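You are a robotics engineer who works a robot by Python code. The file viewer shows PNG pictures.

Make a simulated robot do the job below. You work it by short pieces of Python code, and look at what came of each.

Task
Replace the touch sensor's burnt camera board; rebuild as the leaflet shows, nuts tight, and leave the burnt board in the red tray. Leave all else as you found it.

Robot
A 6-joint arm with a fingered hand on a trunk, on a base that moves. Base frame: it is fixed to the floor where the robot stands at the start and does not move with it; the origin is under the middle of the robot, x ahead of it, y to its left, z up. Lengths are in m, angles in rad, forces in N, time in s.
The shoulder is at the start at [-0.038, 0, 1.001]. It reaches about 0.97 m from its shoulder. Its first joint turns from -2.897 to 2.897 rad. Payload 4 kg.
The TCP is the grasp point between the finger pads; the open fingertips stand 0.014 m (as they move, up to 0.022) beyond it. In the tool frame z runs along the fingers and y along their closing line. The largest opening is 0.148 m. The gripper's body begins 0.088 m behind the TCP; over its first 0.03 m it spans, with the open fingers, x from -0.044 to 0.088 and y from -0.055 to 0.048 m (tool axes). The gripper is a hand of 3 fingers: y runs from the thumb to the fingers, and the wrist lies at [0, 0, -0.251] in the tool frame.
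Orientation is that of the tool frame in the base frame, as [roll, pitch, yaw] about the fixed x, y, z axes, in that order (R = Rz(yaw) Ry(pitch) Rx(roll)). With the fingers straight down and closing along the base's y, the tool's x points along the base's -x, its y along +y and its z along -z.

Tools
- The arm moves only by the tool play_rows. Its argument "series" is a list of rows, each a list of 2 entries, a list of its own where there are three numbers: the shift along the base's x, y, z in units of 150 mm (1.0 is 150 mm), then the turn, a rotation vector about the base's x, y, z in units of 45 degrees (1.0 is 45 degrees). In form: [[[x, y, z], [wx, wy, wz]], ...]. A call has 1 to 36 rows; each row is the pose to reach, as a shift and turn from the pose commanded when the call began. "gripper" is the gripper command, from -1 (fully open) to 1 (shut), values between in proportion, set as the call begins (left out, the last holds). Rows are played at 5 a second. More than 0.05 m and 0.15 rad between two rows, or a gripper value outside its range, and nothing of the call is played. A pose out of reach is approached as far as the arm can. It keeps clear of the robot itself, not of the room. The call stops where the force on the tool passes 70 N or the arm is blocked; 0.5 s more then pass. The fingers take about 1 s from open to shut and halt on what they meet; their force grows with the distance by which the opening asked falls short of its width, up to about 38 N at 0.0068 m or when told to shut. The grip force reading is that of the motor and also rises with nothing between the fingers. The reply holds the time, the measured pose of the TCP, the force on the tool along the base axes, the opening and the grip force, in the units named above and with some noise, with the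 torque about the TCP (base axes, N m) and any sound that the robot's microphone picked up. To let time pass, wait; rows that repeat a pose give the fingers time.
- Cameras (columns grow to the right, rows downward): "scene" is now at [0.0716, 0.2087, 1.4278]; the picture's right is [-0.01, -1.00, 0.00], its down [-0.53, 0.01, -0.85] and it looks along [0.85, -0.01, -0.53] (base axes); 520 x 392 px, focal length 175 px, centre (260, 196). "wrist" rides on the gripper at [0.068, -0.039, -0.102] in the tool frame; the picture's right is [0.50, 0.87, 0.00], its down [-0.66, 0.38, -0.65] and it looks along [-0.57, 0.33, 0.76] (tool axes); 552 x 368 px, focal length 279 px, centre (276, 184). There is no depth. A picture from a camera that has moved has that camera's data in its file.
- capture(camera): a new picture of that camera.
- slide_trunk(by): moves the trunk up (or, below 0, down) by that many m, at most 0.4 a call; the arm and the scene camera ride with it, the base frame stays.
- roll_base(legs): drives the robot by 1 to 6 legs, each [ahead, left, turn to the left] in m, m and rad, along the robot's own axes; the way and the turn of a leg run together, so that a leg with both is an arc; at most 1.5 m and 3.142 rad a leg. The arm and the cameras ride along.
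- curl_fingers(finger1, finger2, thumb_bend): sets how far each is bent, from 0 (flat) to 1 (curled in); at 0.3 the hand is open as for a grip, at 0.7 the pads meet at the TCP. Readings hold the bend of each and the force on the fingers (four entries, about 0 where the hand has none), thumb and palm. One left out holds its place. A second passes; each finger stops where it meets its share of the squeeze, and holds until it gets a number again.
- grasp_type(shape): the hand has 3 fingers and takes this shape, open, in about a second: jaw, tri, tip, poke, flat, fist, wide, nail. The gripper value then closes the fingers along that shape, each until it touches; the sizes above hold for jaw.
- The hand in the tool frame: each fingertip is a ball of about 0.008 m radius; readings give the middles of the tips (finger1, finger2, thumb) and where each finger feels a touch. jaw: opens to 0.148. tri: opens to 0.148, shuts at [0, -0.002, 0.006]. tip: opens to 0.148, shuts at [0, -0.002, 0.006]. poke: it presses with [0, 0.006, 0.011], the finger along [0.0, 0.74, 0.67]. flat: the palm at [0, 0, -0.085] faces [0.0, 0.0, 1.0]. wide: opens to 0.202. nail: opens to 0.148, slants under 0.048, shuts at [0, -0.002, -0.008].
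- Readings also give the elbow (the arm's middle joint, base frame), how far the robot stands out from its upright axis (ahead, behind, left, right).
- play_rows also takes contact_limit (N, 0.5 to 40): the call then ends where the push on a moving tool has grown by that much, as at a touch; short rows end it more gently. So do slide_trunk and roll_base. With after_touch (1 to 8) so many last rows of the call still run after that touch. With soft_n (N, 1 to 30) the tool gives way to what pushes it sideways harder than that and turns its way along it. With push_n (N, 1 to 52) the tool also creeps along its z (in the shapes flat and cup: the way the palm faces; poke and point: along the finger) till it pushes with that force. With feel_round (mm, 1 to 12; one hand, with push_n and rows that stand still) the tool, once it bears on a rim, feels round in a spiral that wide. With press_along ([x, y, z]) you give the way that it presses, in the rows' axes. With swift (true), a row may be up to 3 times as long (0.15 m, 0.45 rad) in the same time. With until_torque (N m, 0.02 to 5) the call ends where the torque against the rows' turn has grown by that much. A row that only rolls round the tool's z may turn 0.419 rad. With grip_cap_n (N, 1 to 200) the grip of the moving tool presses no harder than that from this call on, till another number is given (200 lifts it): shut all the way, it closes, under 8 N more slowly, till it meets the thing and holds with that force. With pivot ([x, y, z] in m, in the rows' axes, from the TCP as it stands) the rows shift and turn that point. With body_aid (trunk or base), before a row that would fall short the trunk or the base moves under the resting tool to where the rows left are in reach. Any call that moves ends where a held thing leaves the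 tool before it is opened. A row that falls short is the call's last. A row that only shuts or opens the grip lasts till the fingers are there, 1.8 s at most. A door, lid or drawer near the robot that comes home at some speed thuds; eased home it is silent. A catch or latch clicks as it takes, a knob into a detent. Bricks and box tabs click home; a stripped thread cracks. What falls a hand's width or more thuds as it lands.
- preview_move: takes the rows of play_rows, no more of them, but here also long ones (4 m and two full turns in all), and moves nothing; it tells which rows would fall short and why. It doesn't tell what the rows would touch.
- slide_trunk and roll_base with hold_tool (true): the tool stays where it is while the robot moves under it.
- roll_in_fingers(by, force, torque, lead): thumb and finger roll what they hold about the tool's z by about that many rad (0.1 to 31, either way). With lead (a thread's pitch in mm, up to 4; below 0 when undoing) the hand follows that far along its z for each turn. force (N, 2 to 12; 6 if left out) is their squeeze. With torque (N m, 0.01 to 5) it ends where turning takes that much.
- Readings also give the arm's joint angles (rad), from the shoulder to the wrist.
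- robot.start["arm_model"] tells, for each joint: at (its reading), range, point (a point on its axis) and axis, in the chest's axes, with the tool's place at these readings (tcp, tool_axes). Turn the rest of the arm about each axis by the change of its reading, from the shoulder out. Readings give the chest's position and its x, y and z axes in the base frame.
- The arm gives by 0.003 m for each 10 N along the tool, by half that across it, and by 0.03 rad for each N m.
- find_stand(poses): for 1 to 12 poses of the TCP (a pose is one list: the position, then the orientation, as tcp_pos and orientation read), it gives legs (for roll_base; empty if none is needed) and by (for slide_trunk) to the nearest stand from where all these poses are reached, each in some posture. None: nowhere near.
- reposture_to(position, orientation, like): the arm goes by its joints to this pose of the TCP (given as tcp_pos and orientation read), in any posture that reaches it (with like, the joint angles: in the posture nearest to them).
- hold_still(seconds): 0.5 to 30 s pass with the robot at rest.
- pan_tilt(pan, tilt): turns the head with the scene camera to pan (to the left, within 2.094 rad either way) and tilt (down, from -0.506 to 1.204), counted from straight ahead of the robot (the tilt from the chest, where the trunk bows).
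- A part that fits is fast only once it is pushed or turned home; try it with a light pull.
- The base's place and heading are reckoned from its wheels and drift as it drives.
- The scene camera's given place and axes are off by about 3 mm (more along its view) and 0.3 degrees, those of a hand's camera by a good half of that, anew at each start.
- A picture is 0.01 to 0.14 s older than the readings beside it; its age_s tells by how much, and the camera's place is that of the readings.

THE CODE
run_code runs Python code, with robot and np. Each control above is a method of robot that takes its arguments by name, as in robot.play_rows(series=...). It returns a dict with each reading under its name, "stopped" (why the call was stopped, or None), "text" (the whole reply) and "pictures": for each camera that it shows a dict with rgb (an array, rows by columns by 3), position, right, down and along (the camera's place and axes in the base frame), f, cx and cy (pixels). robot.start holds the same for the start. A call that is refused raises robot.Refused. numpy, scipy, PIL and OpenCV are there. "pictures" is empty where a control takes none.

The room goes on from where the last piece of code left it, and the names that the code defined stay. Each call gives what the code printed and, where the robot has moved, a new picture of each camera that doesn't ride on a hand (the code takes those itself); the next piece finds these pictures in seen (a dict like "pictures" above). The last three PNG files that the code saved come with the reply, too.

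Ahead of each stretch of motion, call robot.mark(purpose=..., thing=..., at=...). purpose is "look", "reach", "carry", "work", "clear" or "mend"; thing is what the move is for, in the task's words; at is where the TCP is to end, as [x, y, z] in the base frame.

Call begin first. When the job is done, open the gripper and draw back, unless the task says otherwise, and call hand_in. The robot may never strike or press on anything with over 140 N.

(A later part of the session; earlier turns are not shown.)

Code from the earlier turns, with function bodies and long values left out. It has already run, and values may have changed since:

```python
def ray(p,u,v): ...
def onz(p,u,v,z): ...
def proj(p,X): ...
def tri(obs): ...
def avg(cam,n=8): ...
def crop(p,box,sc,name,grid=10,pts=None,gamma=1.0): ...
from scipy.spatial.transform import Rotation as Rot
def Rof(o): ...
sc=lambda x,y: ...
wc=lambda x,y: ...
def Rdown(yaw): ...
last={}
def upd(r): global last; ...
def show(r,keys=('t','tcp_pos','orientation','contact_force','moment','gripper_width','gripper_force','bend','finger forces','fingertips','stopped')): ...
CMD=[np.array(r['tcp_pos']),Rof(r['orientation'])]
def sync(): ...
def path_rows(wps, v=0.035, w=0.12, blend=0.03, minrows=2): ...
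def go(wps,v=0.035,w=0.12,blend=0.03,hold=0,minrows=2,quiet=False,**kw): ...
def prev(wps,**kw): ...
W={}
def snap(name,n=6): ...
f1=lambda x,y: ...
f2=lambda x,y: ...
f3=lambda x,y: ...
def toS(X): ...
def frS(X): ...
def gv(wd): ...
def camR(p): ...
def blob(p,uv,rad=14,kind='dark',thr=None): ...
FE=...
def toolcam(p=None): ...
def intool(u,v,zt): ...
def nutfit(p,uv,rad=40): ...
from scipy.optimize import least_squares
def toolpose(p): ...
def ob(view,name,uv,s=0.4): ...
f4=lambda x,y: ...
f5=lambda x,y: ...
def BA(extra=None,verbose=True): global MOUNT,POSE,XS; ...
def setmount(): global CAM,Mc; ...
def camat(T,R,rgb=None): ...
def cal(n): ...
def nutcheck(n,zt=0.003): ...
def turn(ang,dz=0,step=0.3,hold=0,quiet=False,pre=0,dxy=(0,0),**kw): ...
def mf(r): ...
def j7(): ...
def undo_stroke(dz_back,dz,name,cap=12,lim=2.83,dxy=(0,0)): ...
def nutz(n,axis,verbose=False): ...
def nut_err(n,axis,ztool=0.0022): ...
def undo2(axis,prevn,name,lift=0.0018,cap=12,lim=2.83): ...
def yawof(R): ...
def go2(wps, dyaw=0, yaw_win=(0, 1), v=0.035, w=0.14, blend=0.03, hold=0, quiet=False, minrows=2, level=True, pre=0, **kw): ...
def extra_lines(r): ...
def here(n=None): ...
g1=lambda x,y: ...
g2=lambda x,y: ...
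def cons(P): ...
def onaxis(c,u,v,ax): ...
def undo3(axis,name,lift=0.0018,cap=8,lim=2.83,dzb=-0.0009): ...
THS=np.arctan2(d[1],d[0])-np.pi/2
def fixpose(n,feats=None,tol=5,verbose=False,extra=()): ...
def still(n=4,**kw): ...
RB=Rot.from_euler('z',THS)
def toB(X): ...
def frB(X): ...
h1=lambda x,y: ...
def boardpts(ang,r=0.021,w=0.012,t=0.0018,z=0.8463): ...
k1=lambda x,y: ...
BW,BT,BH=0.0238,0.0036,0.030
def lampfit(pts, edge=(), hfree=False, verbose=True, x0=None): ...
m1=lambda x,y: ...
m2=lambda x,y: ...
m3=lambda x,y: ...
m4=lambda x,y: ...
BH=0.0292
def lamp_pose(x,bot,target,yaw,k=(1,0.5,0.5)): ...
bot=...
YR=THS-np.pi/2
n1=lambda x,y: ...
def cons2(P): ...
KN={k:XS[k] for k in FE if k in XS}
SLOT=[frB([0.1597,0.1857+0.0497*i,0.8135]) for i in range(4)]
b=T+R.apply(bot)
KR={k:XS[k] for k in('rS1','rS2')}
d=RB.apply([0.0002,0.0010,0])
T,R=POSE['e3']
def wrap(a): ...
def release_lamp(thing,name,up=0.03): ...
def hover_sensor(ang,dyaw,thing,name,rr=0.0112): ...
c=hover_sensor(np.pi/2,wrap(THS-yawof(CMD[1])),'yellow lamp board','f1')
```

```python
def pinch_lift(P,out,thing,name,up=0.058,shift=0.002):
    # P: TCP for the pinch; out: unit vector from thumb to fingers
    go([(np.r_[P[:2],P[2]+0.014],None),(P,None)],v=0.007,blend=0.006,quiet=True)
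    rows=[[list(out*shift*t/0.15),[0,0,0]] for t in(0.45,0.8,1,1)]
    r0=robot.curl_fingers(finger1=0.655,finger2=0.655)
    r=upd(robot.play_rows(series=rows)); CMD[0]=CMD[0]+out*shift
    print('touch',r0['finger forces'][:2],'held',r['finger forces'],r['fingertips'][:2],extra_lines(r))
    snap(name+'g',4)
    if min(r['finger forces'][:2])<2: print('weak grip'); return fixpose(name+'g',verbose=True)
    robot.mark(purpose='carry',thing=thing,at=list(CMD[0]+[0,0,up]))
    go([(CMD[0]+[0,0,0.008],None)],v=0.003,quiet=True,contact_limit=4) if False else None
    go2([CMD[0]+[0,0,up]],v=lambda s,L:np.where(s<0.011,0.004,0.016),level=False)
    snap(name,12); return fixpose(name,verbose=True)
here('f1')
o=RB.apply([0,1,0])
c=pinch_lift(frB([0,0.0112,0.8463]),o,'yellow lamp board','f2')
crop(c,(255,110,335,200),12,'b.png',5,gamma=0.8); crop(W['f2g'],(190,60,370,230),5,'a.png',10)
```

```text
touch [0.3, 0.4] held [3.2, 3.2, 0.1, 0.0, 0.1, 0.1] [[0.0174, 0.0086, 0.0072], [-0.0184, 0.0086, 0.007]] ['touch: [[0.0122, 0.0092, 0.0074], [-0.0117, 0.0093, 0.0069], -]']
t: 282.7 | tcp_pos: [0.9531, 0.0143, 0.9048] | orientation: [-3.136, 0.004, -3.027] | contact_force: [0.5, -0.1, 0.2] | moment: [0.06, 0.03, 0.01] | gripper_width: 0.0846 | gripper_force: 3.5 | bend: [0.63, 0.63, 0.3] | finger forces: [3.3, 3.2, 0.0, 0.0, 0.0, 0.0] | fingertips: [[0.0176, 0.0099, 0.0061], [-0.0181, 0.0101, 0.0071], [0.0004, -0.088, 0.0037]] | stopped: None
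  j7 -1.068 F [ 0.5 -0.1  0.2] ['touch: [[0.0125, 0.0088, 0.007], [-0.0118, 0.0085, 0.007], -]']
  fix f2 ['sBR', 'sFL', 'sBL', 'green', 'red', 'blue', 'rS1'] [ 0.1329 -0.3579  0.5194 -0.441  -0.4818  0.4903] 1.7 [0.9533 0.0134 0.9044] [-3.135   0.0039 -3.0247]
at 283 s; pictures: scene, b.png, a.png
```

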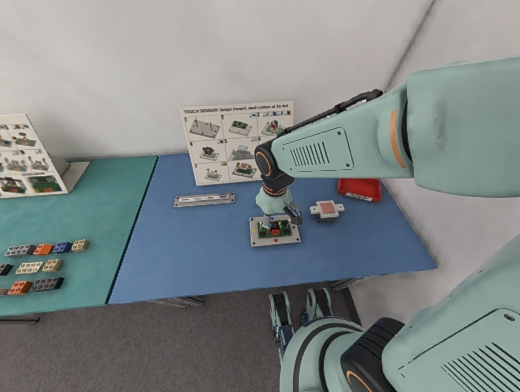

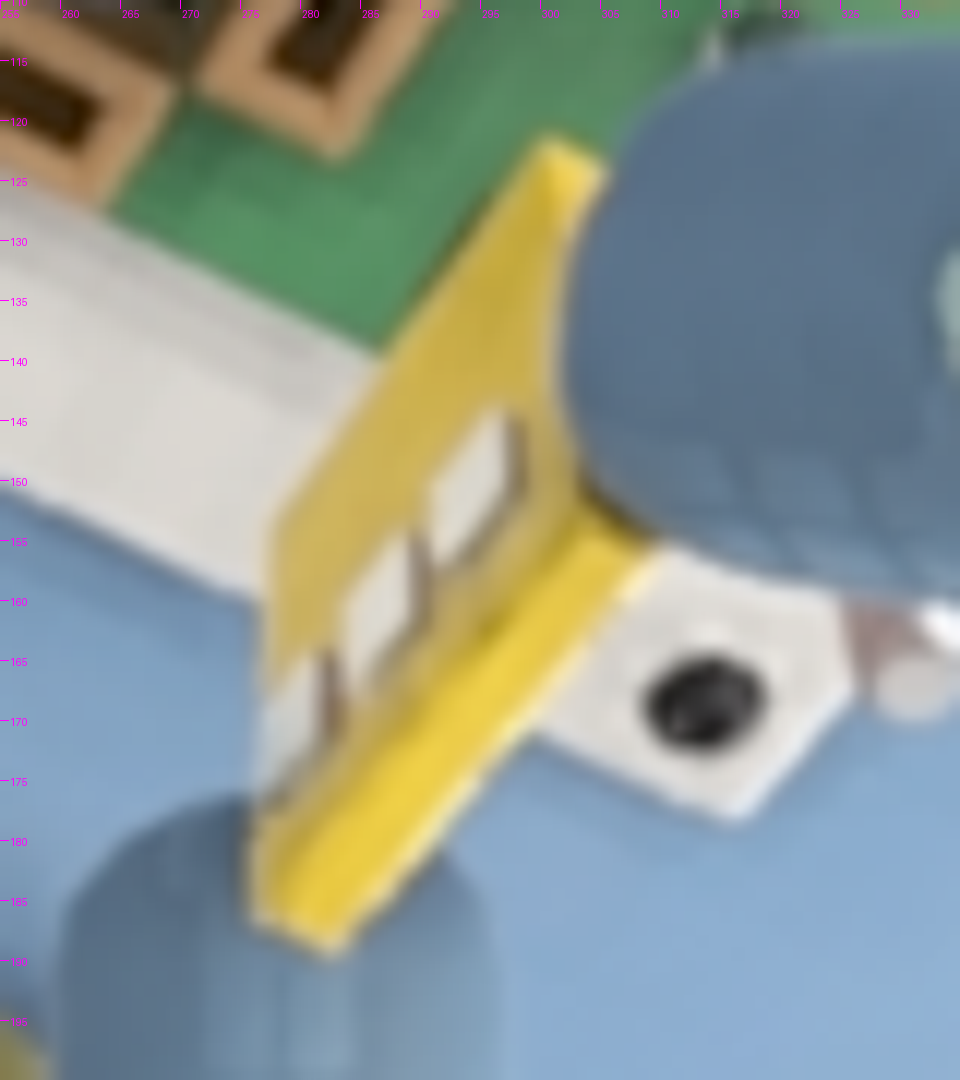

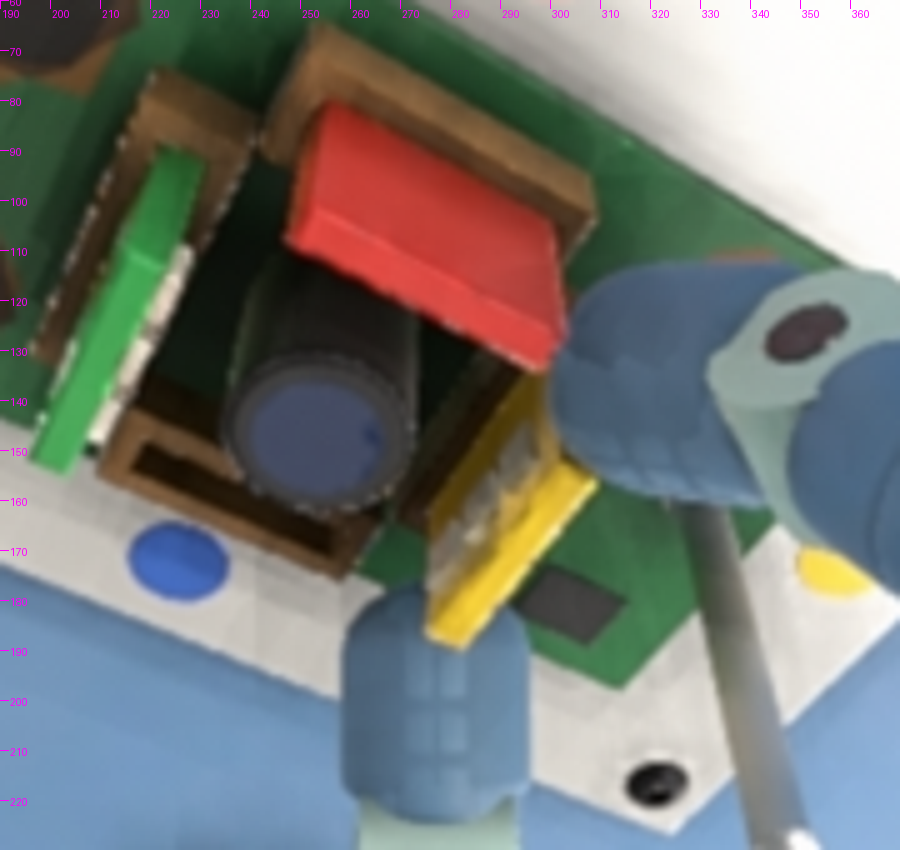

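```python
q=lambda x,y:(255+x/12,110+y/12)
pts={(1,-1,0):q(541,130),(1,1,0):q(608,166),(-1,-1,0):q(272,520),(-1,-1,1):q(247,920),(-1,1,1):q(337,959),(1,-1,1):q(583,510),(1,1,1):q(662,548)}
xb,bot=lampfit(pts,hfree=True); xb,bot=lampfit(pts)
def carry_to(T,R,dyaw_hint,via,v=0.035,ywin=(0.05,0.8)):
    # like go2, but ends in any (slightly tilted) orientation; yaw goes the way of the hint
    R0=CMD[1]; dy=wrap(yawof(R)-yawof(R0)); dy+=2*np.pi*round((dyaw_hint-dy)/(2*np.pi))
    tilt=((Rot.from_rotvec([0,0,dy])*R0).inv()*R).as_rotvec()
    P=np.array([CMD[0]]+[np.array(a,float) for a in via]+[T]); Q=P-P[0]
    L=np.r_[0,np.cumsum(np.maximum(np.linalg.norm(np.diff(Q,axis=0),axis=1),1e-9))]
    ds=0.0005; s=np.linspace(0,L[-1],int(L[-1]/ds)+1); D=np.stack([np.interp(s,L,Q[:,k]) for k in range(3)],1); k=min(30,len(s)//2-1)
    E=np.vstack([2*D[0]-D[k:0:-1],D,2*D[-1]-D[-2:-k-2:-1]]); D=np.stack([np.convolve(E[:,j],np.ones(2*k+1)/(2*k+1),'valid') for j in range(3)],1)
    f=np.clip((s/L[-1]-ywin[0])/(ywin[1]-ywin[0]),0,1)
    vv=np.minimum(v,0.008+0.5*(L[-1]-s))
    dt=np.maximum(np.linalg.norm(np.diff(D,axis=0),axis=1)/vv[1:],np.diff(f)*np.hypot(dy,np.linalg.norm(tilt))/0.14); Tt=np.r_[0,np.cumsum(dt+1e-9)]
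    n=int(np.ceil(Tt[-1]))+1; wt=np.ones(n); wt[0]=wt[-1]=0.5; u=np.cumsum(wt)/wt.sum()*Tt[-1]
    rows=[]
    for uu in u:
        ff=np.interp(uu,Tt,f); d=np.array([np.interp(uu,Tt,D[:,j]) for j in range(3)])
        rv=(Rot.from_rotvec([0,0,dy*ff])*R0*Rot.from_rotvec(tilt*ff)*R0.inv()).as_rotvec()
        rows.append([list(map(float,d/0.15)),list(map(float,rv/(np.pi/4)))])
    rows.append(rows[-1]); assert len(rows)<=36,len(rows)
    return rows
def carry(T,R,dyaw_hint,via,**kw):
    g={k:kw.pop(k) for k in('gripper','grip_cap_n') if k in kw}
    rows=carry_to(T,R,dyaw_hint,via,**kw); r=upd(robot.play_rows(series=rows,**g)); show(r); print('  j7',j7(),extra_lines(r))
    if r['stopped']: sync()
    else: CMD[0]=np.array(T,float); CMD[1]=R
    return r
here('f2')
T,R=lamp_pose(xb,bot,SLOT[1]+[0,0,0.005],YR)
robot.mark(purpose='carry',thing='yellow lamp board',at=list(T-[0,0,0.013]))
x=CMD[0]
r=carry(T,R,-1.57,[x+[0,0,0.02],np.r_[T[:2],0.925]],ywin=(0.08,0.8))
p=snap('f3',10); c=fixpose('f3',verbose=True); T,R=POSE['f3']; print('bottom',toB(T+R.apply(bot)),toB(SLOT[1]))
def slotpts(S): return [S+RB.apply([a*0.00265,b*0.013,0]) for a in(-1,1) for b in(-1,1)]
crop(c,(245,100,345,220),9,'b.png',5,pts=slotpts(SLOT[1])+[T+R.apply(xb[:3]+Rot.from_rotvec(xb[3:6]).apply([a*BW/2,-BT/2,z])) for a in(-1,1) for z in(0,BH)]); crop(c,(0,0,552,368),2,'a.png',20,pts=slotpts(SLOT[2])+slotpts(SLOT[0]))
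```

```text
top [0.6041 6.8783 0.9628] rot deg [-1.5896 -0.4238  0.4492] h 0.03039493151116172 bottom [ 0.3759  7.7205 31.3452] res 1.8
top [0.8659 6.6937 0.5827] rot deg [-0.9235  0.4469  0.1451] h 0.029207682129202005 bottom [ 1.0931  7.1647 29.7857] res 1.9
t: 286.0 | tcp_pos: [1.0807, 0.2497, 0.8993] | orientation: [-3.121, -0.002, 1.685] | contact_force: [-0.2, -0.7, -0.3] | moment: [-0.06, 0.01, -0.01] | gripper_width: 0.0852 | gripper_force: 0.1 | bend: [0.66, 0.66, 0.3] | finger forces: [0.0, 0.0, 0.0, 0.0, 0.0, 0.1] | fingertips: [[0.0126, 0.0106, 0.0048], [-0.0137, 0.0088, 0.0045], [-0.0002, -0.0899, 0.0036]] | stopped: stopped in row 15: the held thing left the tool; the commanded pose is now the measured one
  j7 0.688 ['stopped in row 15: the held thing left the tool; the commanded pose is now the measured one']
  fix f3 ['rS1', 'rS2'] [-0.6529 -0.7819  0.3213 -0.7636  0.3944 -0.5257] 0.6 [1.0793 0.2487 0.8995] [-3.1215 -0.0008  1.6857]
bottom [0.1588 0.2339 0.8696] [0.1597 0.2354 0.8135]
at 286 s; pictures: scene, b.png, a.png
```

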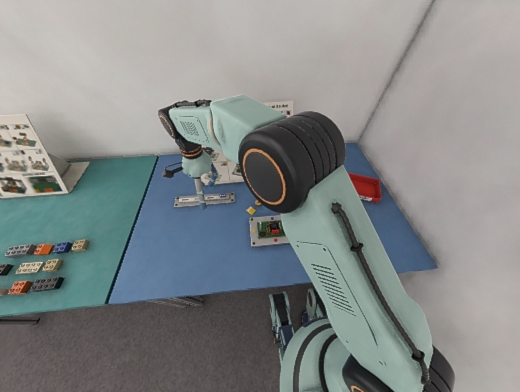

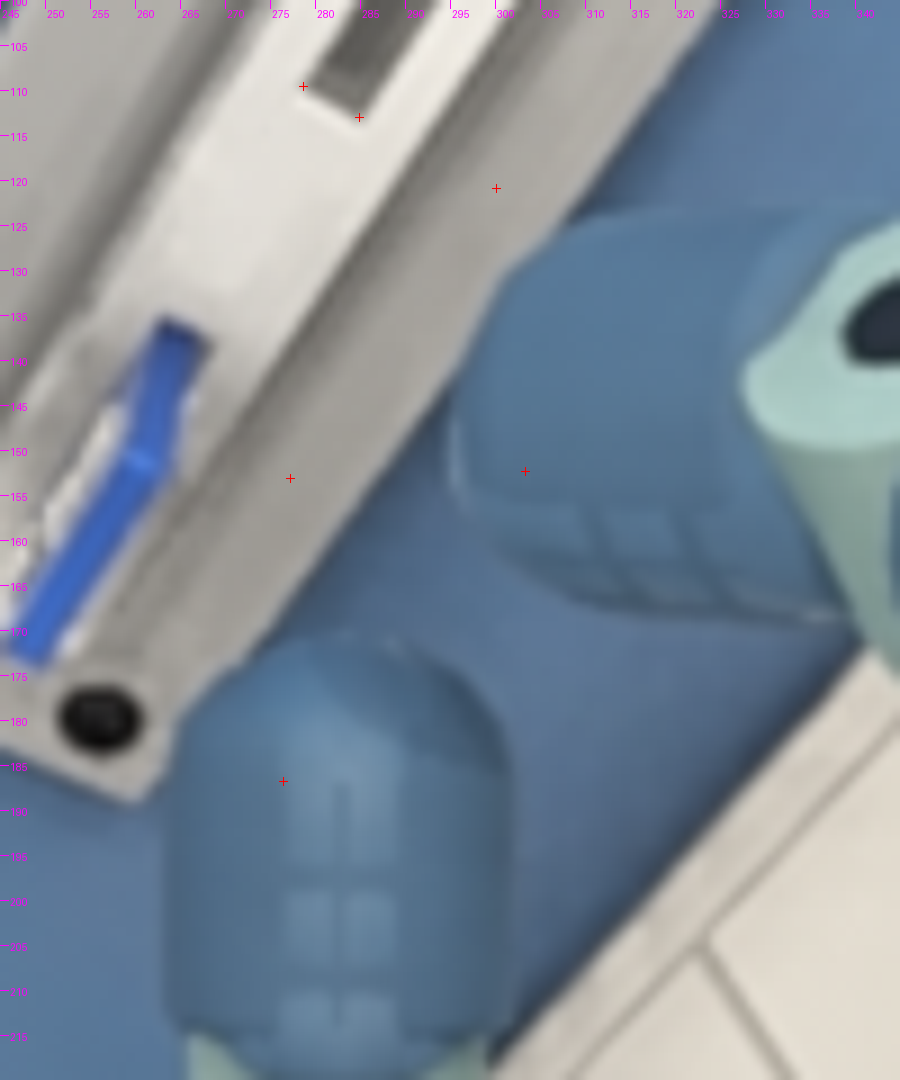

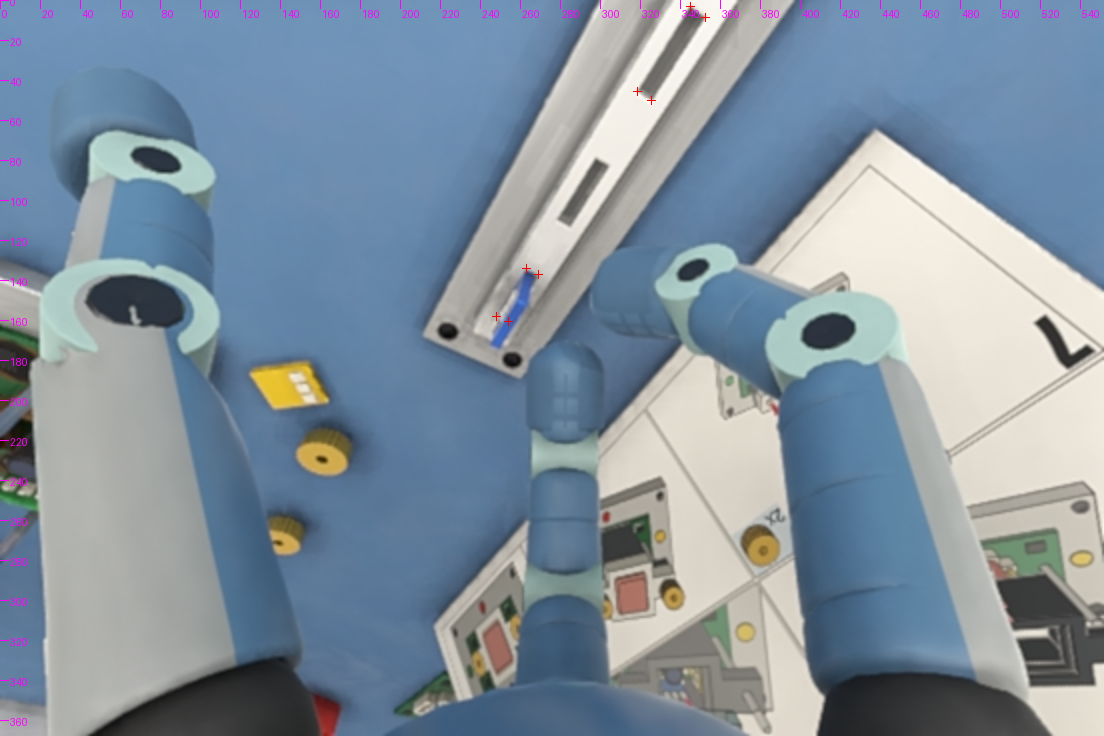

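```python
c=cal('f3'); W['f3']['rgb']=avg('wrist',16)['rgb']; c=cal('f3')
crop(c,(115,170,190,245),14,'a.png',5,pts=[XS['nut2']])
s4=avg('scene',12); crop(s4,(195,180,305,250),11,'b.png',5)
print(last['text'])
```

```text
t: 286.0
tcp_pos: [1.0807, 0.2497, 0.8993]
orientation: [-3.121, -0.002, 1.685]
contact_force: [-0.2, -0.7, -0.3]
moment: [-0.06, 0.01, -0.01]
gripper_width: 0.0852
gripper_force: 0.1
shape: fingers
bend: [0.66, 0.66, 0.3]
finger forces: [0.0, 0.0, 0.0, 0.0, 0.0, 0.1]
fingertips: [[0.0126, 0.0106, 0.0048], [-0.0137, 0.0088, 0.0045], [-0.0002, -0.0899, 0.0036]]
joint angles: [-0.653, 0.625, 0.0, 1.157, -0.113, 1.22, 0.688]
elbow: [0.8477, 0.011, 1.238]
joints allow a turn about the tool's z of: [2.269, -3.665]
trunk travel left (down, up): [-0.15, 0.167]
robot x, y, heading: [0.6593, -0.1641, 0.121]
stands out: [0.53, 0.316, 0.456, 0.26]
chest position: [0.5894, -0.1724, 1.0064]
chest axes: [[0.9737, 0.1163, -0.1958], [-0.1185, 0.9929, 0.0002], [0.1944, 0.023, 0.9807]]
head pan, tilt: [-0.101, 0.949]
stopped in row 15: the held thing left the tool; the commanded pose is now the measured one
at 286 s; pictures: a.png, b.png
```

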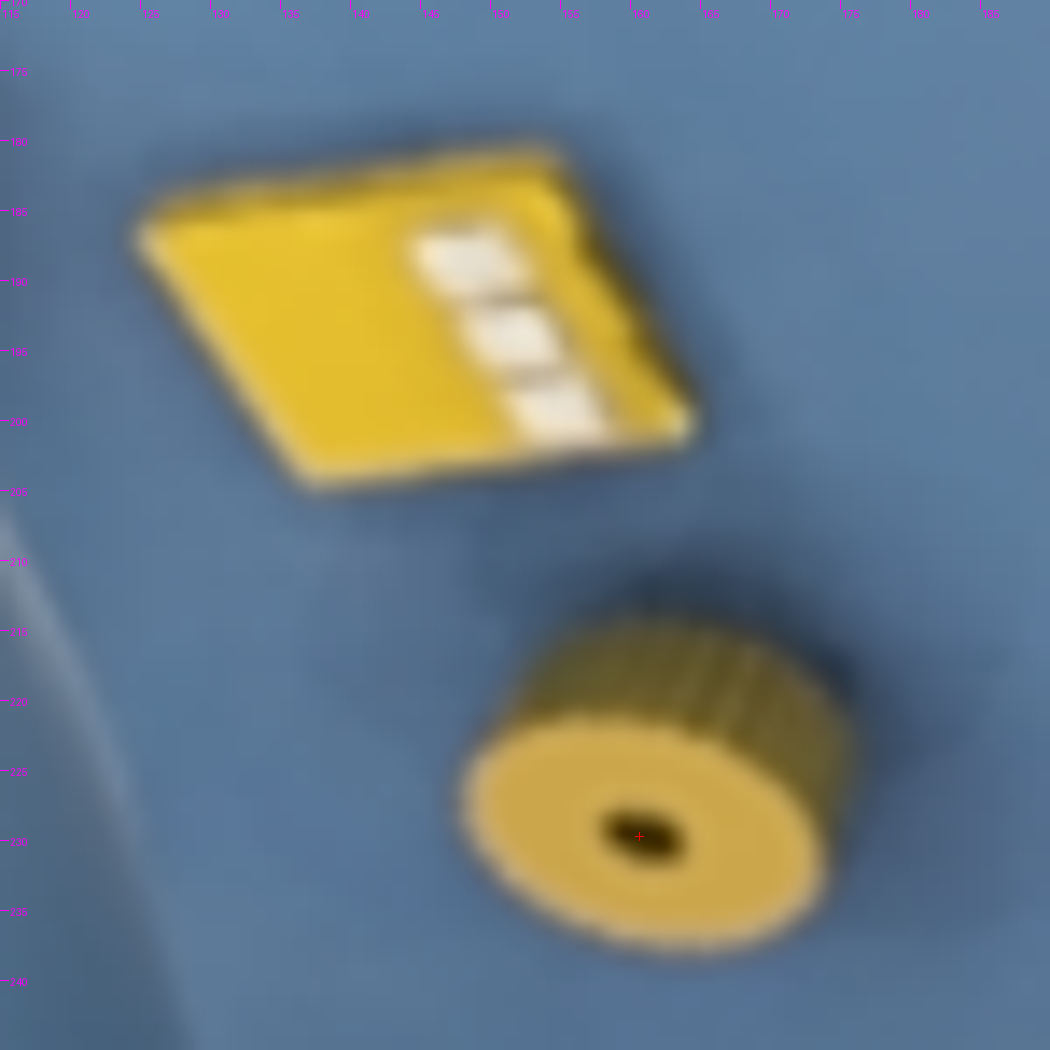

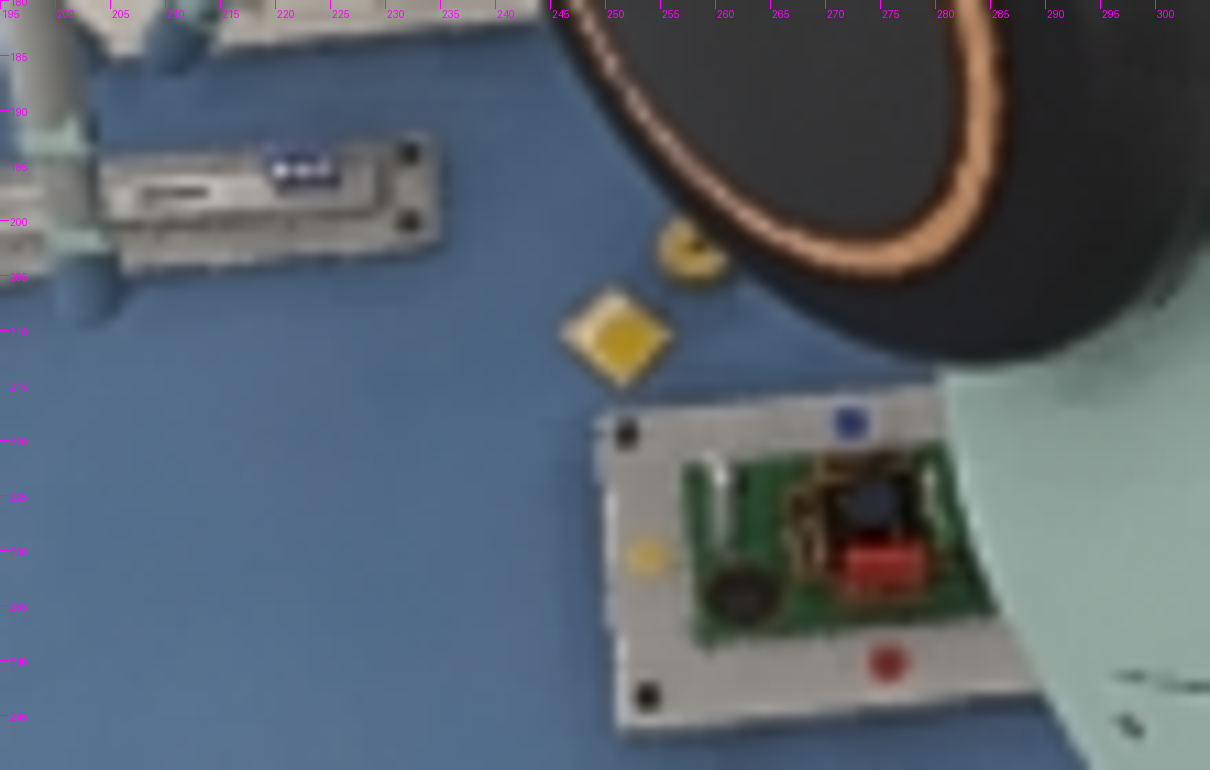

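```python
q=lambda x,y:(115+x/14,170+y/14)
cs=np.array([onz(c,*q(*uv),0.8052) for uv in[(128,230),(545,172),(700,438),(305,495)]])
print(toB(cs)); yc=cs.mean(0); up_=(cs[1]+cs[2]-cs[0]-cs[3]); print(np.linalg.norm(up_)/2,np.linalg.norm(cs[0]-cs[3]),np.linalg.norm(cs[1]-cs[2])); up_/=np.linalg.norm(up_)
print('centre',yc,toB(yc),'top dir',up_,np.degrees(np.arctan2(up_[1],up_[0])-THS))
yawp=np.arctan2(-up_[1],-up_[0])-np.pi/2; print('yaw',yawp,wrap(yawp-yawof(CMD[1])))
Rp=Rdown(yawp)
for n,X in dict(nut2=XS['nut2'],plateBL=XS['plateBL'],plateB=frB([0.054,0.05,0.81]),plateB2=frB([0.054,0.03,0.81]),rack=frB([0.136,0.142,0.806])).items(): print(n,Rp.inv().apply(X-yc)*1000)
```

```text
[[0.072  0.0778 0.8052]
 [0.0952 0.0975 0.8052]
 [0.1109 0.0784 0.8052]
 [0.0879 0.058  0.8052]]
0.0305718430291367 0.025350069329994694 0.024777172272802548
centre [1.0368 0.0879 0.8052] [0.0915 0.0779 0.8052] top dir [0.6751 0.7378 0.    ] 40.957324272863005
yaw -3.8826332063109605 -2.426081743823495
nut2 [41.8886  0.6327 -9.4533]
plateBL [-29.3908  23.8773  -6.996 ]
plateB [-3.4861 46.6181 -4.8   ]
plateB2 [11.6179 59.728  -4.8   ]
rack [-19.2136 -75.6139  -0.8   ]
at 286 s; pictures: none, as the robot has not moved
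```

```python
here('f3')
def prevposes(L):
    rows=[]; 
    for T,R in L: rows.append([list(map(float,(np.array(T)-CMD[0])/0.15)),list(map(float,(R*CMD[1].inv()).as_rotvec()/(np.pi/4)))])
    print(robot.preview_move(series=rows)['text'])
YP=THS+np.pi/2
def Rtilt(th): return Rdown(YP)*Rot.from_euler('x',th)
print(Rtilt(np.radians(66)).apply([0,1,0]),Rtilt(np.radians(66)).apply([0,0,1]))
base=[(yc+[0,0,0.02],Rdown(THS+0.7)),(frB([0.06,0.15,0.825]),Rdown(THS)),(frB([0.06,0.15,0.825]),Rdown(YP-0.1)),(frB([0.06,0.15,0.81]),Rdown(YP))]
for i in(1,2,3):
    prevposes(base+[(frB([0.08,0.2,0.88]),Rtilt(0.6)),(SLOT[i]+[-0.01,0,0.06],Rtilt(np.radians(66))),(SLOT[i]+[-0.02,0,0.012],Rtilt(np.radians(66)))])
```

```text
[-0.4041 -0.0466 -0.9135] [ 0.9075  0.1047 -0.4067]
would fall short: row 4, 5, 6, 7 (row 4: joint 6 at its end (1 is at the shoulder); short by 0.002 m and 0.838 rad; another posture of the arm reaches the last pose; with body_aid the robot looks for a place from which the rows are in reach)
fingertips at the last pose, as now bent (base frame): [[1.069, 0.241, 0.814], [1.066, 0.266, 0.815], [1.107, 0.258, 0.905]]
would fall short: row 4, 5, 6, 7 (row 4: joint 6 at its end (1 is at the shoulder); short by 0.002 m and 0.838 rad; another posture of the arm reaches the last pose; with body_aid the robot looks for a place from which the rows are in reach)
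fingertips at the last pose, as now bent (base frame): [[1.063, 0.29, 0.814], [1.061, 0.316, 0.815], [1.101, 0.308, 0.905]]
would fall short: row 4, 5, 6, 7 (row 4: joint 6 at its end (1 is at the shoulder); short by 0.002 m and 0.838 rad; another posture of the arm reaches the last pose; with body_aid the robot looks for a place from which the rows are in reach)
fingertips at the last pose, as now bent (base frame): [[1.057, 0.339, 0.814], [1.055, 0.365, 0.815], [1.095, 0.357, 0.905]]
at 286 s; pictures: scene
```

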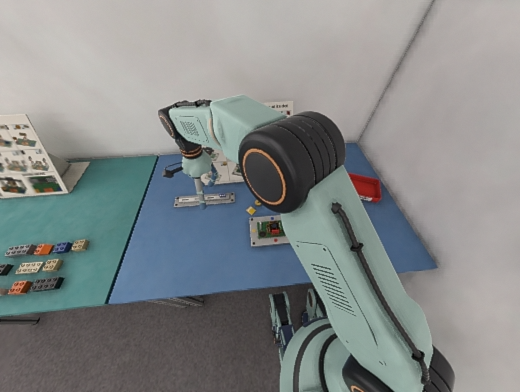

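```python
AM=robot.start['arm_model']; JI=[0,1,3,4,5,6]
def FK(q,r=None):
    r=r or last; T=np.array(AM['tcp']); Rm=np.array(AM['tool_axes']).T
    for i in JI[::-1]:
        a=np.array(AM['axis'][i]); a=a/np.linalg.norm(a); Rr=Rot.from_rotvec(a*(q[i]-AM['at'][i])).as_matrix(); pt=np.array(AM['point'][i])
        T=pt+Rr@(T-pt); Rm=Rr@Rm
    C=np.array(r['chest axes']).T
    return np.array(r['chest position'])+C@T,Rot.from_matrix(C@Rm)
T,R=FK(last['joint angles']); print(T,R.as_euler('xyz'),last['tcp_pos'],last['orientation'])
def IK(T,R,q0):
    q=np.array(q0,float)
    def res(x):
        q[JI]=x; t,r=FK(q); return np.r_[(t-T),0.2*(r*R.inv()).as_rotvec()]
    s=least_squares(res,np.array(q0)[JI]); q[JI]=s.x; return q.copy(),np.linalg.norm(s.fun)
def ikpath(L,q=None,n=8):
    q=np.array(last['joint angles']) if q is None else q; T0,R0=FK(q)
    for T,R in L:
        d=(R*R0.inv()).as_rotvec(); lo=np.full(7,9.); hi=-lo.copy(); E=0
        for u in np.linspace(0,1,n+1)[1:]:
            q,e=IK(T0+(np.array(T)-T0)*u,Rot.from_rotvec(d*u)*R0,q); lo=np.minimum(lo,q); hi=np.maximum(hi,q); E=max(E,e)
        bad=[i for i in JI if lo[i]<AM['range'][i][0] or hi[i]>AM['range'][i][1]]
        print(q[JI].round(2),'err %.4f'%E,'OUT %s'%bad if bad else ''); T0,R0=np.array(T),R
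    return q
for i in(1,2,3):
    print('slot',i); ikpath(base+[(frB([0.08,0.2,0.88]),Rtilt(0.6)),(SLOT[i]+[-0.01,0,0.06],Rtilt(np.radians(66))),(SLOT[i]+[-0.02,0,0.012],Rtilt(np.radians(66)))])
```

```text
[1.0792 0.2508 0.8986] [-3.1213 -0.0012  1.686 ] [1.0807, 0.2497, 0.8993] [-3.121, -0.002, 1.685]
slot 1
[-0.45  0.37  1.84 -0.12  0.76 -1.73] err 0.0000 
[-0.62  0.4   1.81 -0.16  0.78 -0.84] err 0.0000 
[-0.62  0.4   1.81 -0.16  0.78 -2.31] err 0.0000 
[-0.61  0.42  1.82 -0.17  0.74 -2.41] err 0.0000 
[-0.88  0.29  2.02 -1.21  0.63 -1.3 ] err 0.0000 
[-0.92  0.57  1.99 -2.01  1.04 -0.54] err 0.0000 
[-0.93  0.67  1.98 -2.06  1.09 -0.43] err 0.0000 
slot 2
[-0.45  0.37  1.84 -0.12  0.76 -1.73] err 0.0000 
[-0.62  0.4   1.81 -0.16  0.78 -0.84] err 0.0000 
[-0.62  0.4   1.81 -0.16  0.78 -2.31] err 0.0000 
[-0.61  0.42  1.82 -0.17  0.74 -2.41] err 0.0000 
[-0.88  0.29  2.02 -1.21  0.63 -1.3 ] err 0.0000 
[-0.98  0.64  1.84 -1.91  1.04 -0.64] err 0.0000 
[-0.99  0.74  1.83 -1.96  1.08 -0.54] err 0.0000 
slot 3
[-0.45  0.37  1.84 -0.12  0.76 -1.73] err 0.0000 
[-0.62  0.4   1.81 -0.16  0.78 -0.84] err 0.0000 
[-0.62  0.4   1.81 -0.16  0.78 -2.31] err 0.0000 
[-0.61  0.42  1.82 -0.17  0.74 -2.41] err 0.0000 
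[-0.88  0.29  2.02 -1.21  0.63 -1.3 ] err 0.0000 
[-1.03  0.72  1.67 -1.82  1.05 -0.75] err 0.0000 
[-1.04  0.81  1.67 -1.86  1.07 -0.65] err 0.0000
at 286 s; pictures: none, as the robot has not moved
```

```python
P=yc-up_*0.003
robot.mark(purpose='mend',thing='yellow lamp board',at=[P[0],P[1],0.819])
x=CMD[0]
r=go2([[P[0],P[1],0.895],[P[0],P[1],0.84]],dyaw=THS+1.24-yawof(CMD[1]),yaw_win=(0,0.85),v=0.03,hold=1,gripper=gv(0.002),grip_cap_n=10)
p=snap('g1',8); c=fixpose('g1',verbose=True); print(last['shape']); crop(c,(0,0,552,368),2.5,'a.png',20,pts=cs)
```

```text
t: 291.1 | tcp_pos: [1.0346, 0.0856, 0.8396] | orientation: [-3.139, 0.002, -1.788] | contact_force: [0.0, -0.2, 0.1] | moment: [0.02, 0.02, -0.05] | gripper_width: 0.0003 | gripper_force: 9.8 | bend: [0.7, 0.7, 0.7] | finger forces: [0.0, 0.0, 0.0, 0.0, 0.0, 0.0] | fingertips: [[0.0052, 0.0029, 0.0068], [-0.0057, 0.0029, 0.0066], [0.0001, -0.0073, 0.0066]] | stopped: None
  j7 -2.272 F [ 0.  -0.2  0.1] []
  fix g1 ['yellow'] [-0.0318 -0.1153 -0.0247 -0.0248 -0.0118  0.0865] 0.1 [1.0346 0.0865 0.8397] [-3.1397  0.001  -1.7862]
tip
at 291 s; pictures: scene, a.png
```

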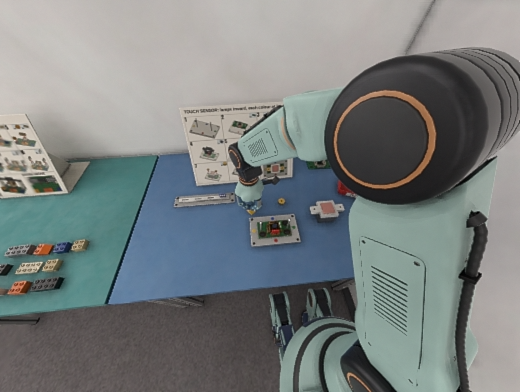

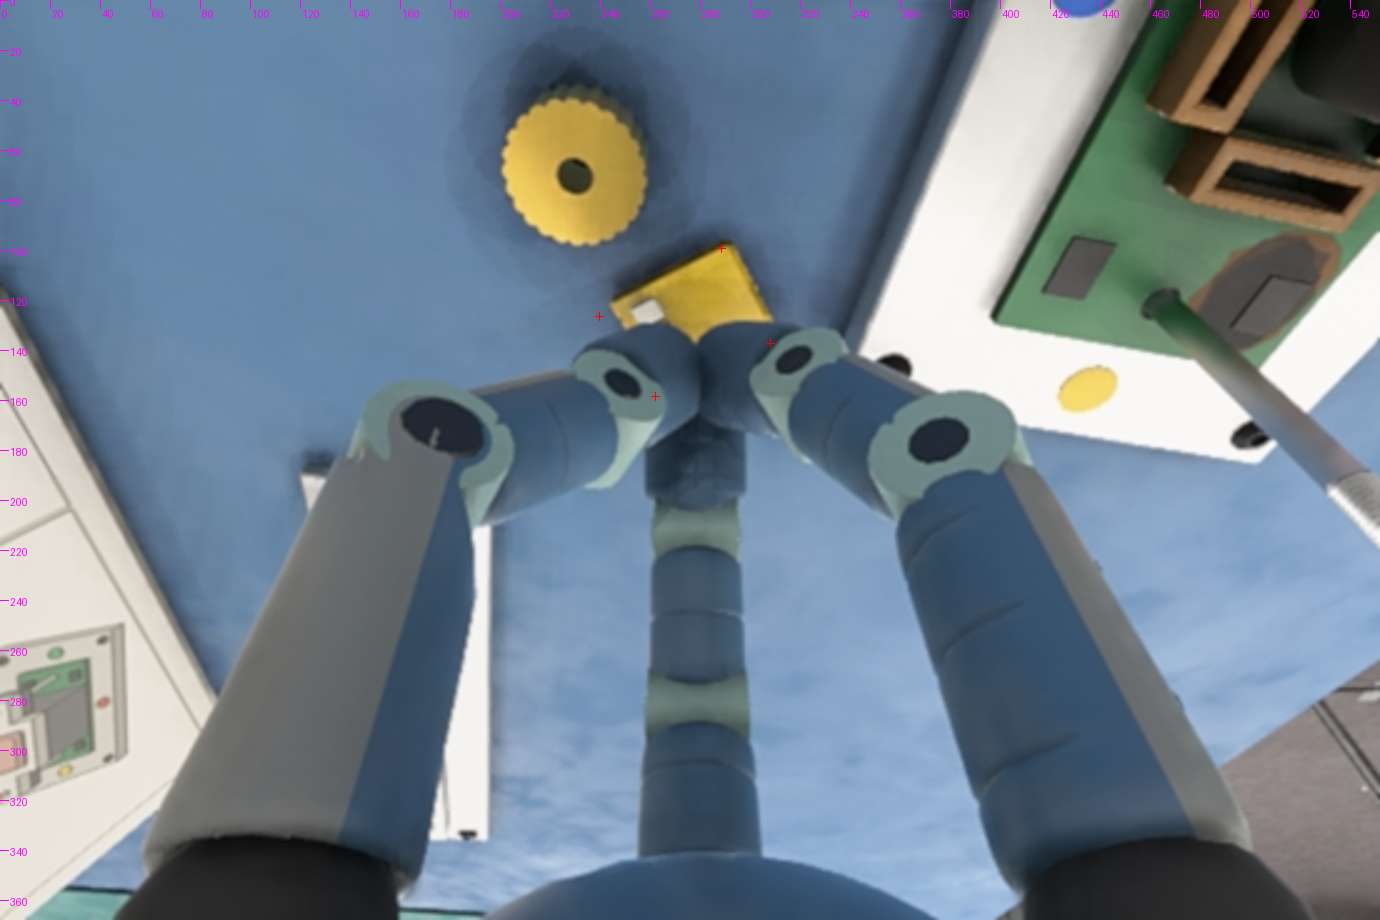

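```python
A=onz(c,244.2,121.3,0.8052); Bq=onz(c,292.8,97.8,0.8052); print(toB(A),toB(Bq),np.linalg.norm(A-Bq))
up2=(A-Bq)/np.linalg.norm(A-Bq); side=np.cross([0,0,1],up2); side*=np.sign((yc-A)@side)
yc2=(A+Bq)/2+side*0.012; print(toB(yc2),np.degrees(np.arctan2(up2[1],up2[0])-THS))
here('g1'); P=yc2-up2*0.004
r=go2([[P[0],P[1],0.828],[P[0],P[1],0.814]],v=lambda s,L:np.where(s<0.012,0.006,0.002),blend=0.004,contact_limit=2.5)
p=snap('g2',4); crop(p,(170,60,390,240),5,'b.png',10)
```

```text
[0.1088 0.0748 0.8052] [0.0859 0.0567 0.8052] 0.0291944511289475
[0.0899 0.0751 0.8052] 38.311376033272644
t: 293.6 | tcp_pos: [1.0326, 0.0829, 0.8203] | orientation: [-3.139, 0.002, -1.788] | contact_force: [0.7, 0.3, 0.0] | moment: [-0.01, 0.04, -0.01] | gripper_width: 0.0003 | gripper_force: 9.8 | bend: [0.7, 0.7, 0.7] | finger forces: [0.0, 0.0, 0.1, 0.0, 0.0, 0.0] | fingertips: [[0.0052, 0.0029, 0.0068], [-0.0063, 0.0015, 0.0074], [0.0001, -0.0073, 0.0066]] | stopped: stopped in row 9: the force on the tool changed by as much as was asked; the commanded pose now lies on the row's line, as far along as the tool got
  j7 -2.272 F [0.7 0.3 0. ] ["stopped in row 9: the force on the tool changed by as much as was asked; the commanded pose now lies on the row's line, as far along as the tool got"]
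at 294 s; pictures: scene, b.png
```

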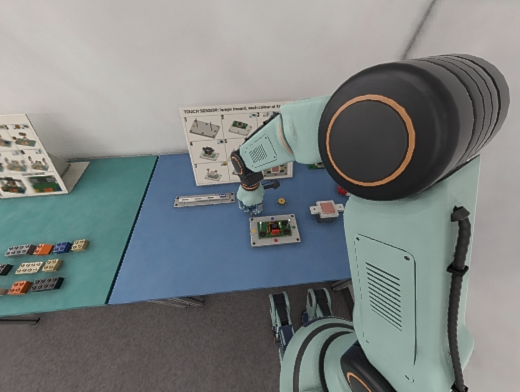

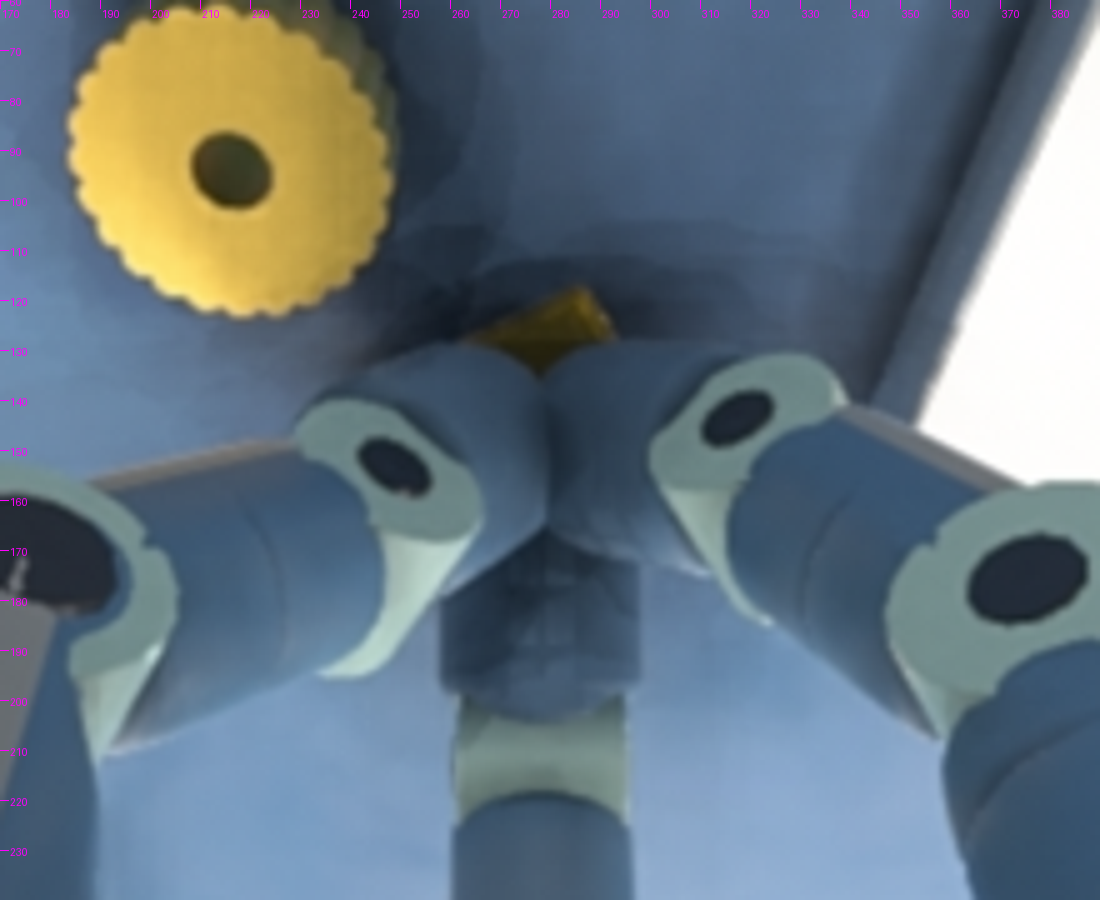

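```python
z=CMD[0][2]
robot.mark(purpose='mend',thing='yellow lamp board',at=list(frB([0.056,0.15,0.819])))
r=go2([frB([0.084,0.115,z]),frB([0.056,0.15,z])],dyaw=-np.radians(38.3),v=0.008,blend=0.03,pre=3,push_n=3,level=False)
p=snap('g3',4); crop(p,(170,60,390,240),5,'b.png',10)
```

```text
t: 297.0 | tcp_pos: [0.9942, 0.1545, 0.8198] | orientation: [-3.137, 0.003, -2.456] | contact_force: [0.1, -0.9, 2.9] | moment: [0.01, 0.0, 0.01] | gripper_width: 0.0003 | gripper_force: 9.5 | bend: [0.7, 0.7, 0.7] | finger forces: [0.0, 0.0, 0.0, 0.1, 0.0, 0.0] | fingertips: [[0.0052, 0.0029, 0.0068], [-0.0063, 0.0015, 0.0074], [0.0001, -0.0073, 0.0066]] | stopped: None
  j7 -1.401 F [ 0.1 -0.9  2.9] []
at 298 s; pictures: scene, b.png
```

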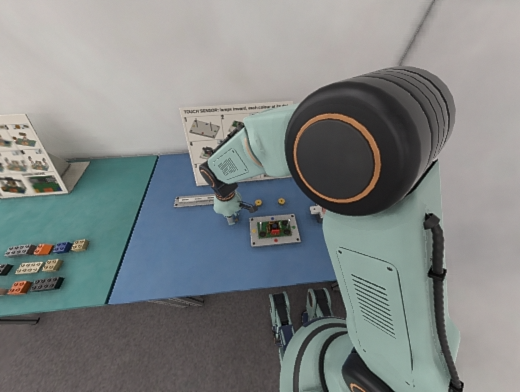

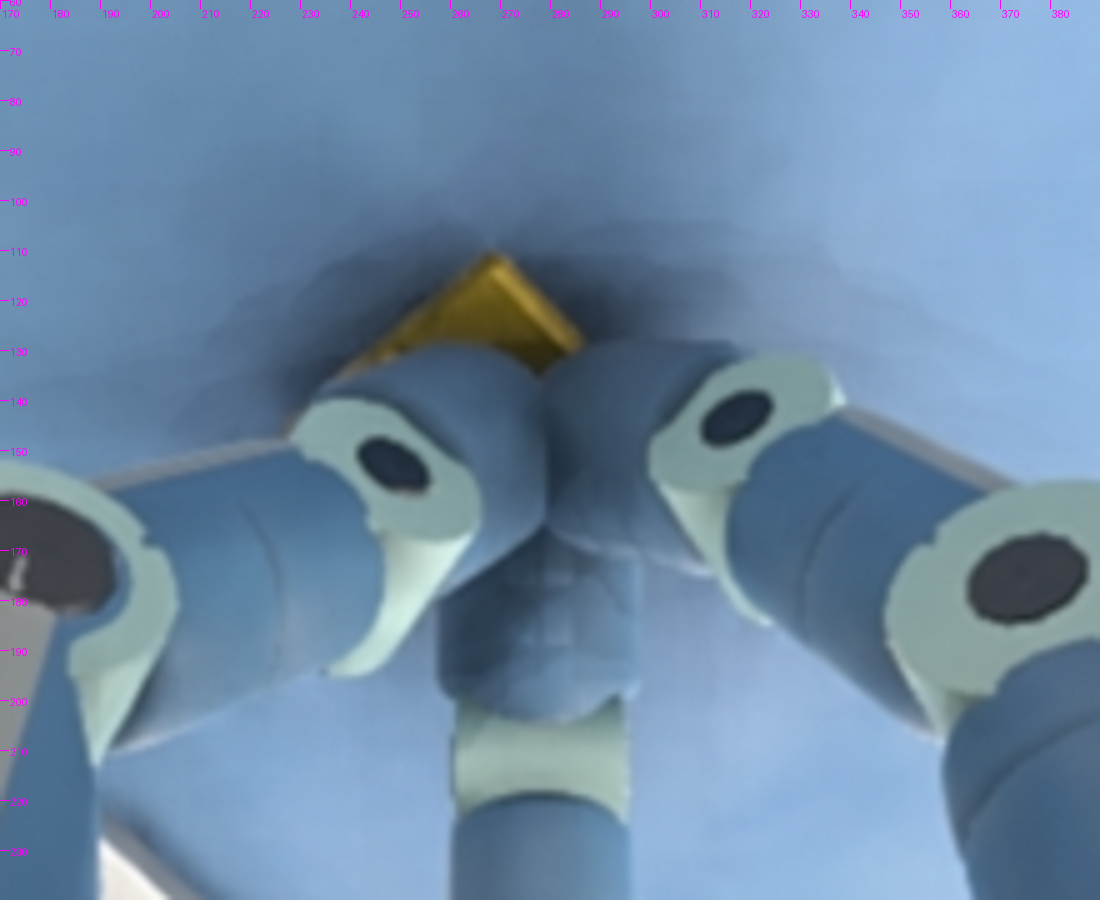

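```python
here()
r=go2([CMD[0]+[0,0,0.012],frB([0.066,0.148,0.86])],dyaw=wrap(YP-yawof(CMD[1])),yaw_win=(0.25,1),v=0.012,blend=0.01)
r=upd(robot.grasp_type(shape='nail')); show(r)
p=snap('g4',10); c=fixpose('g4',verbose=True); crop(c,(0,0,552,368),2,'a.png',20); crop(c,(230,70,330,160),10,'b.png',5)
```

```text
t: 299.8 | tcp_pos: [1.0037, 0.1547, 0.8593] | orientation: [-3.137, 0.0, -1.457] | contact_force: [-0.3, -1.1, 0.7] | moment: [0.01, 0.01, 0.0] | gripper_width: 0.0003 | gripper_force: 9.7 | bend: [0.7, 0.7, 0.7] | finger forces: [0.1, 0.0, 0.0, 0.0, 0.0, 0.0] | fingertips: [[0.0052, 0.0029, 0.0068], [-0.0063, 0.0015, 0.0074], [0.0001, -0.0073, 0.0066]] | stopped: None
  j7 -2.429 F [-0.3 -1.1  0.7] []
t: 300.7 | tcp_pos: [1.0034, 0.1547, 0.8593] | orientation: [-3.137, 0.0, -1.456] | contact_force: [0.2, 0.8, 0.3] | moment: [0.04, -0.03, 0.0] | gripper_width: 0.141 | gripper_force: 0.0 | bend: [0.31, 0.31, 0.32] | finger forces: [0.1, 0.0, 0.1, 0.0, 0.0, 0.1] | fingertips: [[0.0692, 0.0392, 0.0067], [-0.0695, 0.0404, 0.0076], [0.0001, -0.0788, 0.0086]] | stopped: None
  fix g4 ['sBL', 'rS1'] [-0.6853 -0.2309  0.5267 -0.1639  0.0835  0.3869] 0.5 [1.0025 0.1551 0.8596] [-3.1382  0.001  -1.4556]
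at 301 s; pictures: scene, a.png, b.png
```

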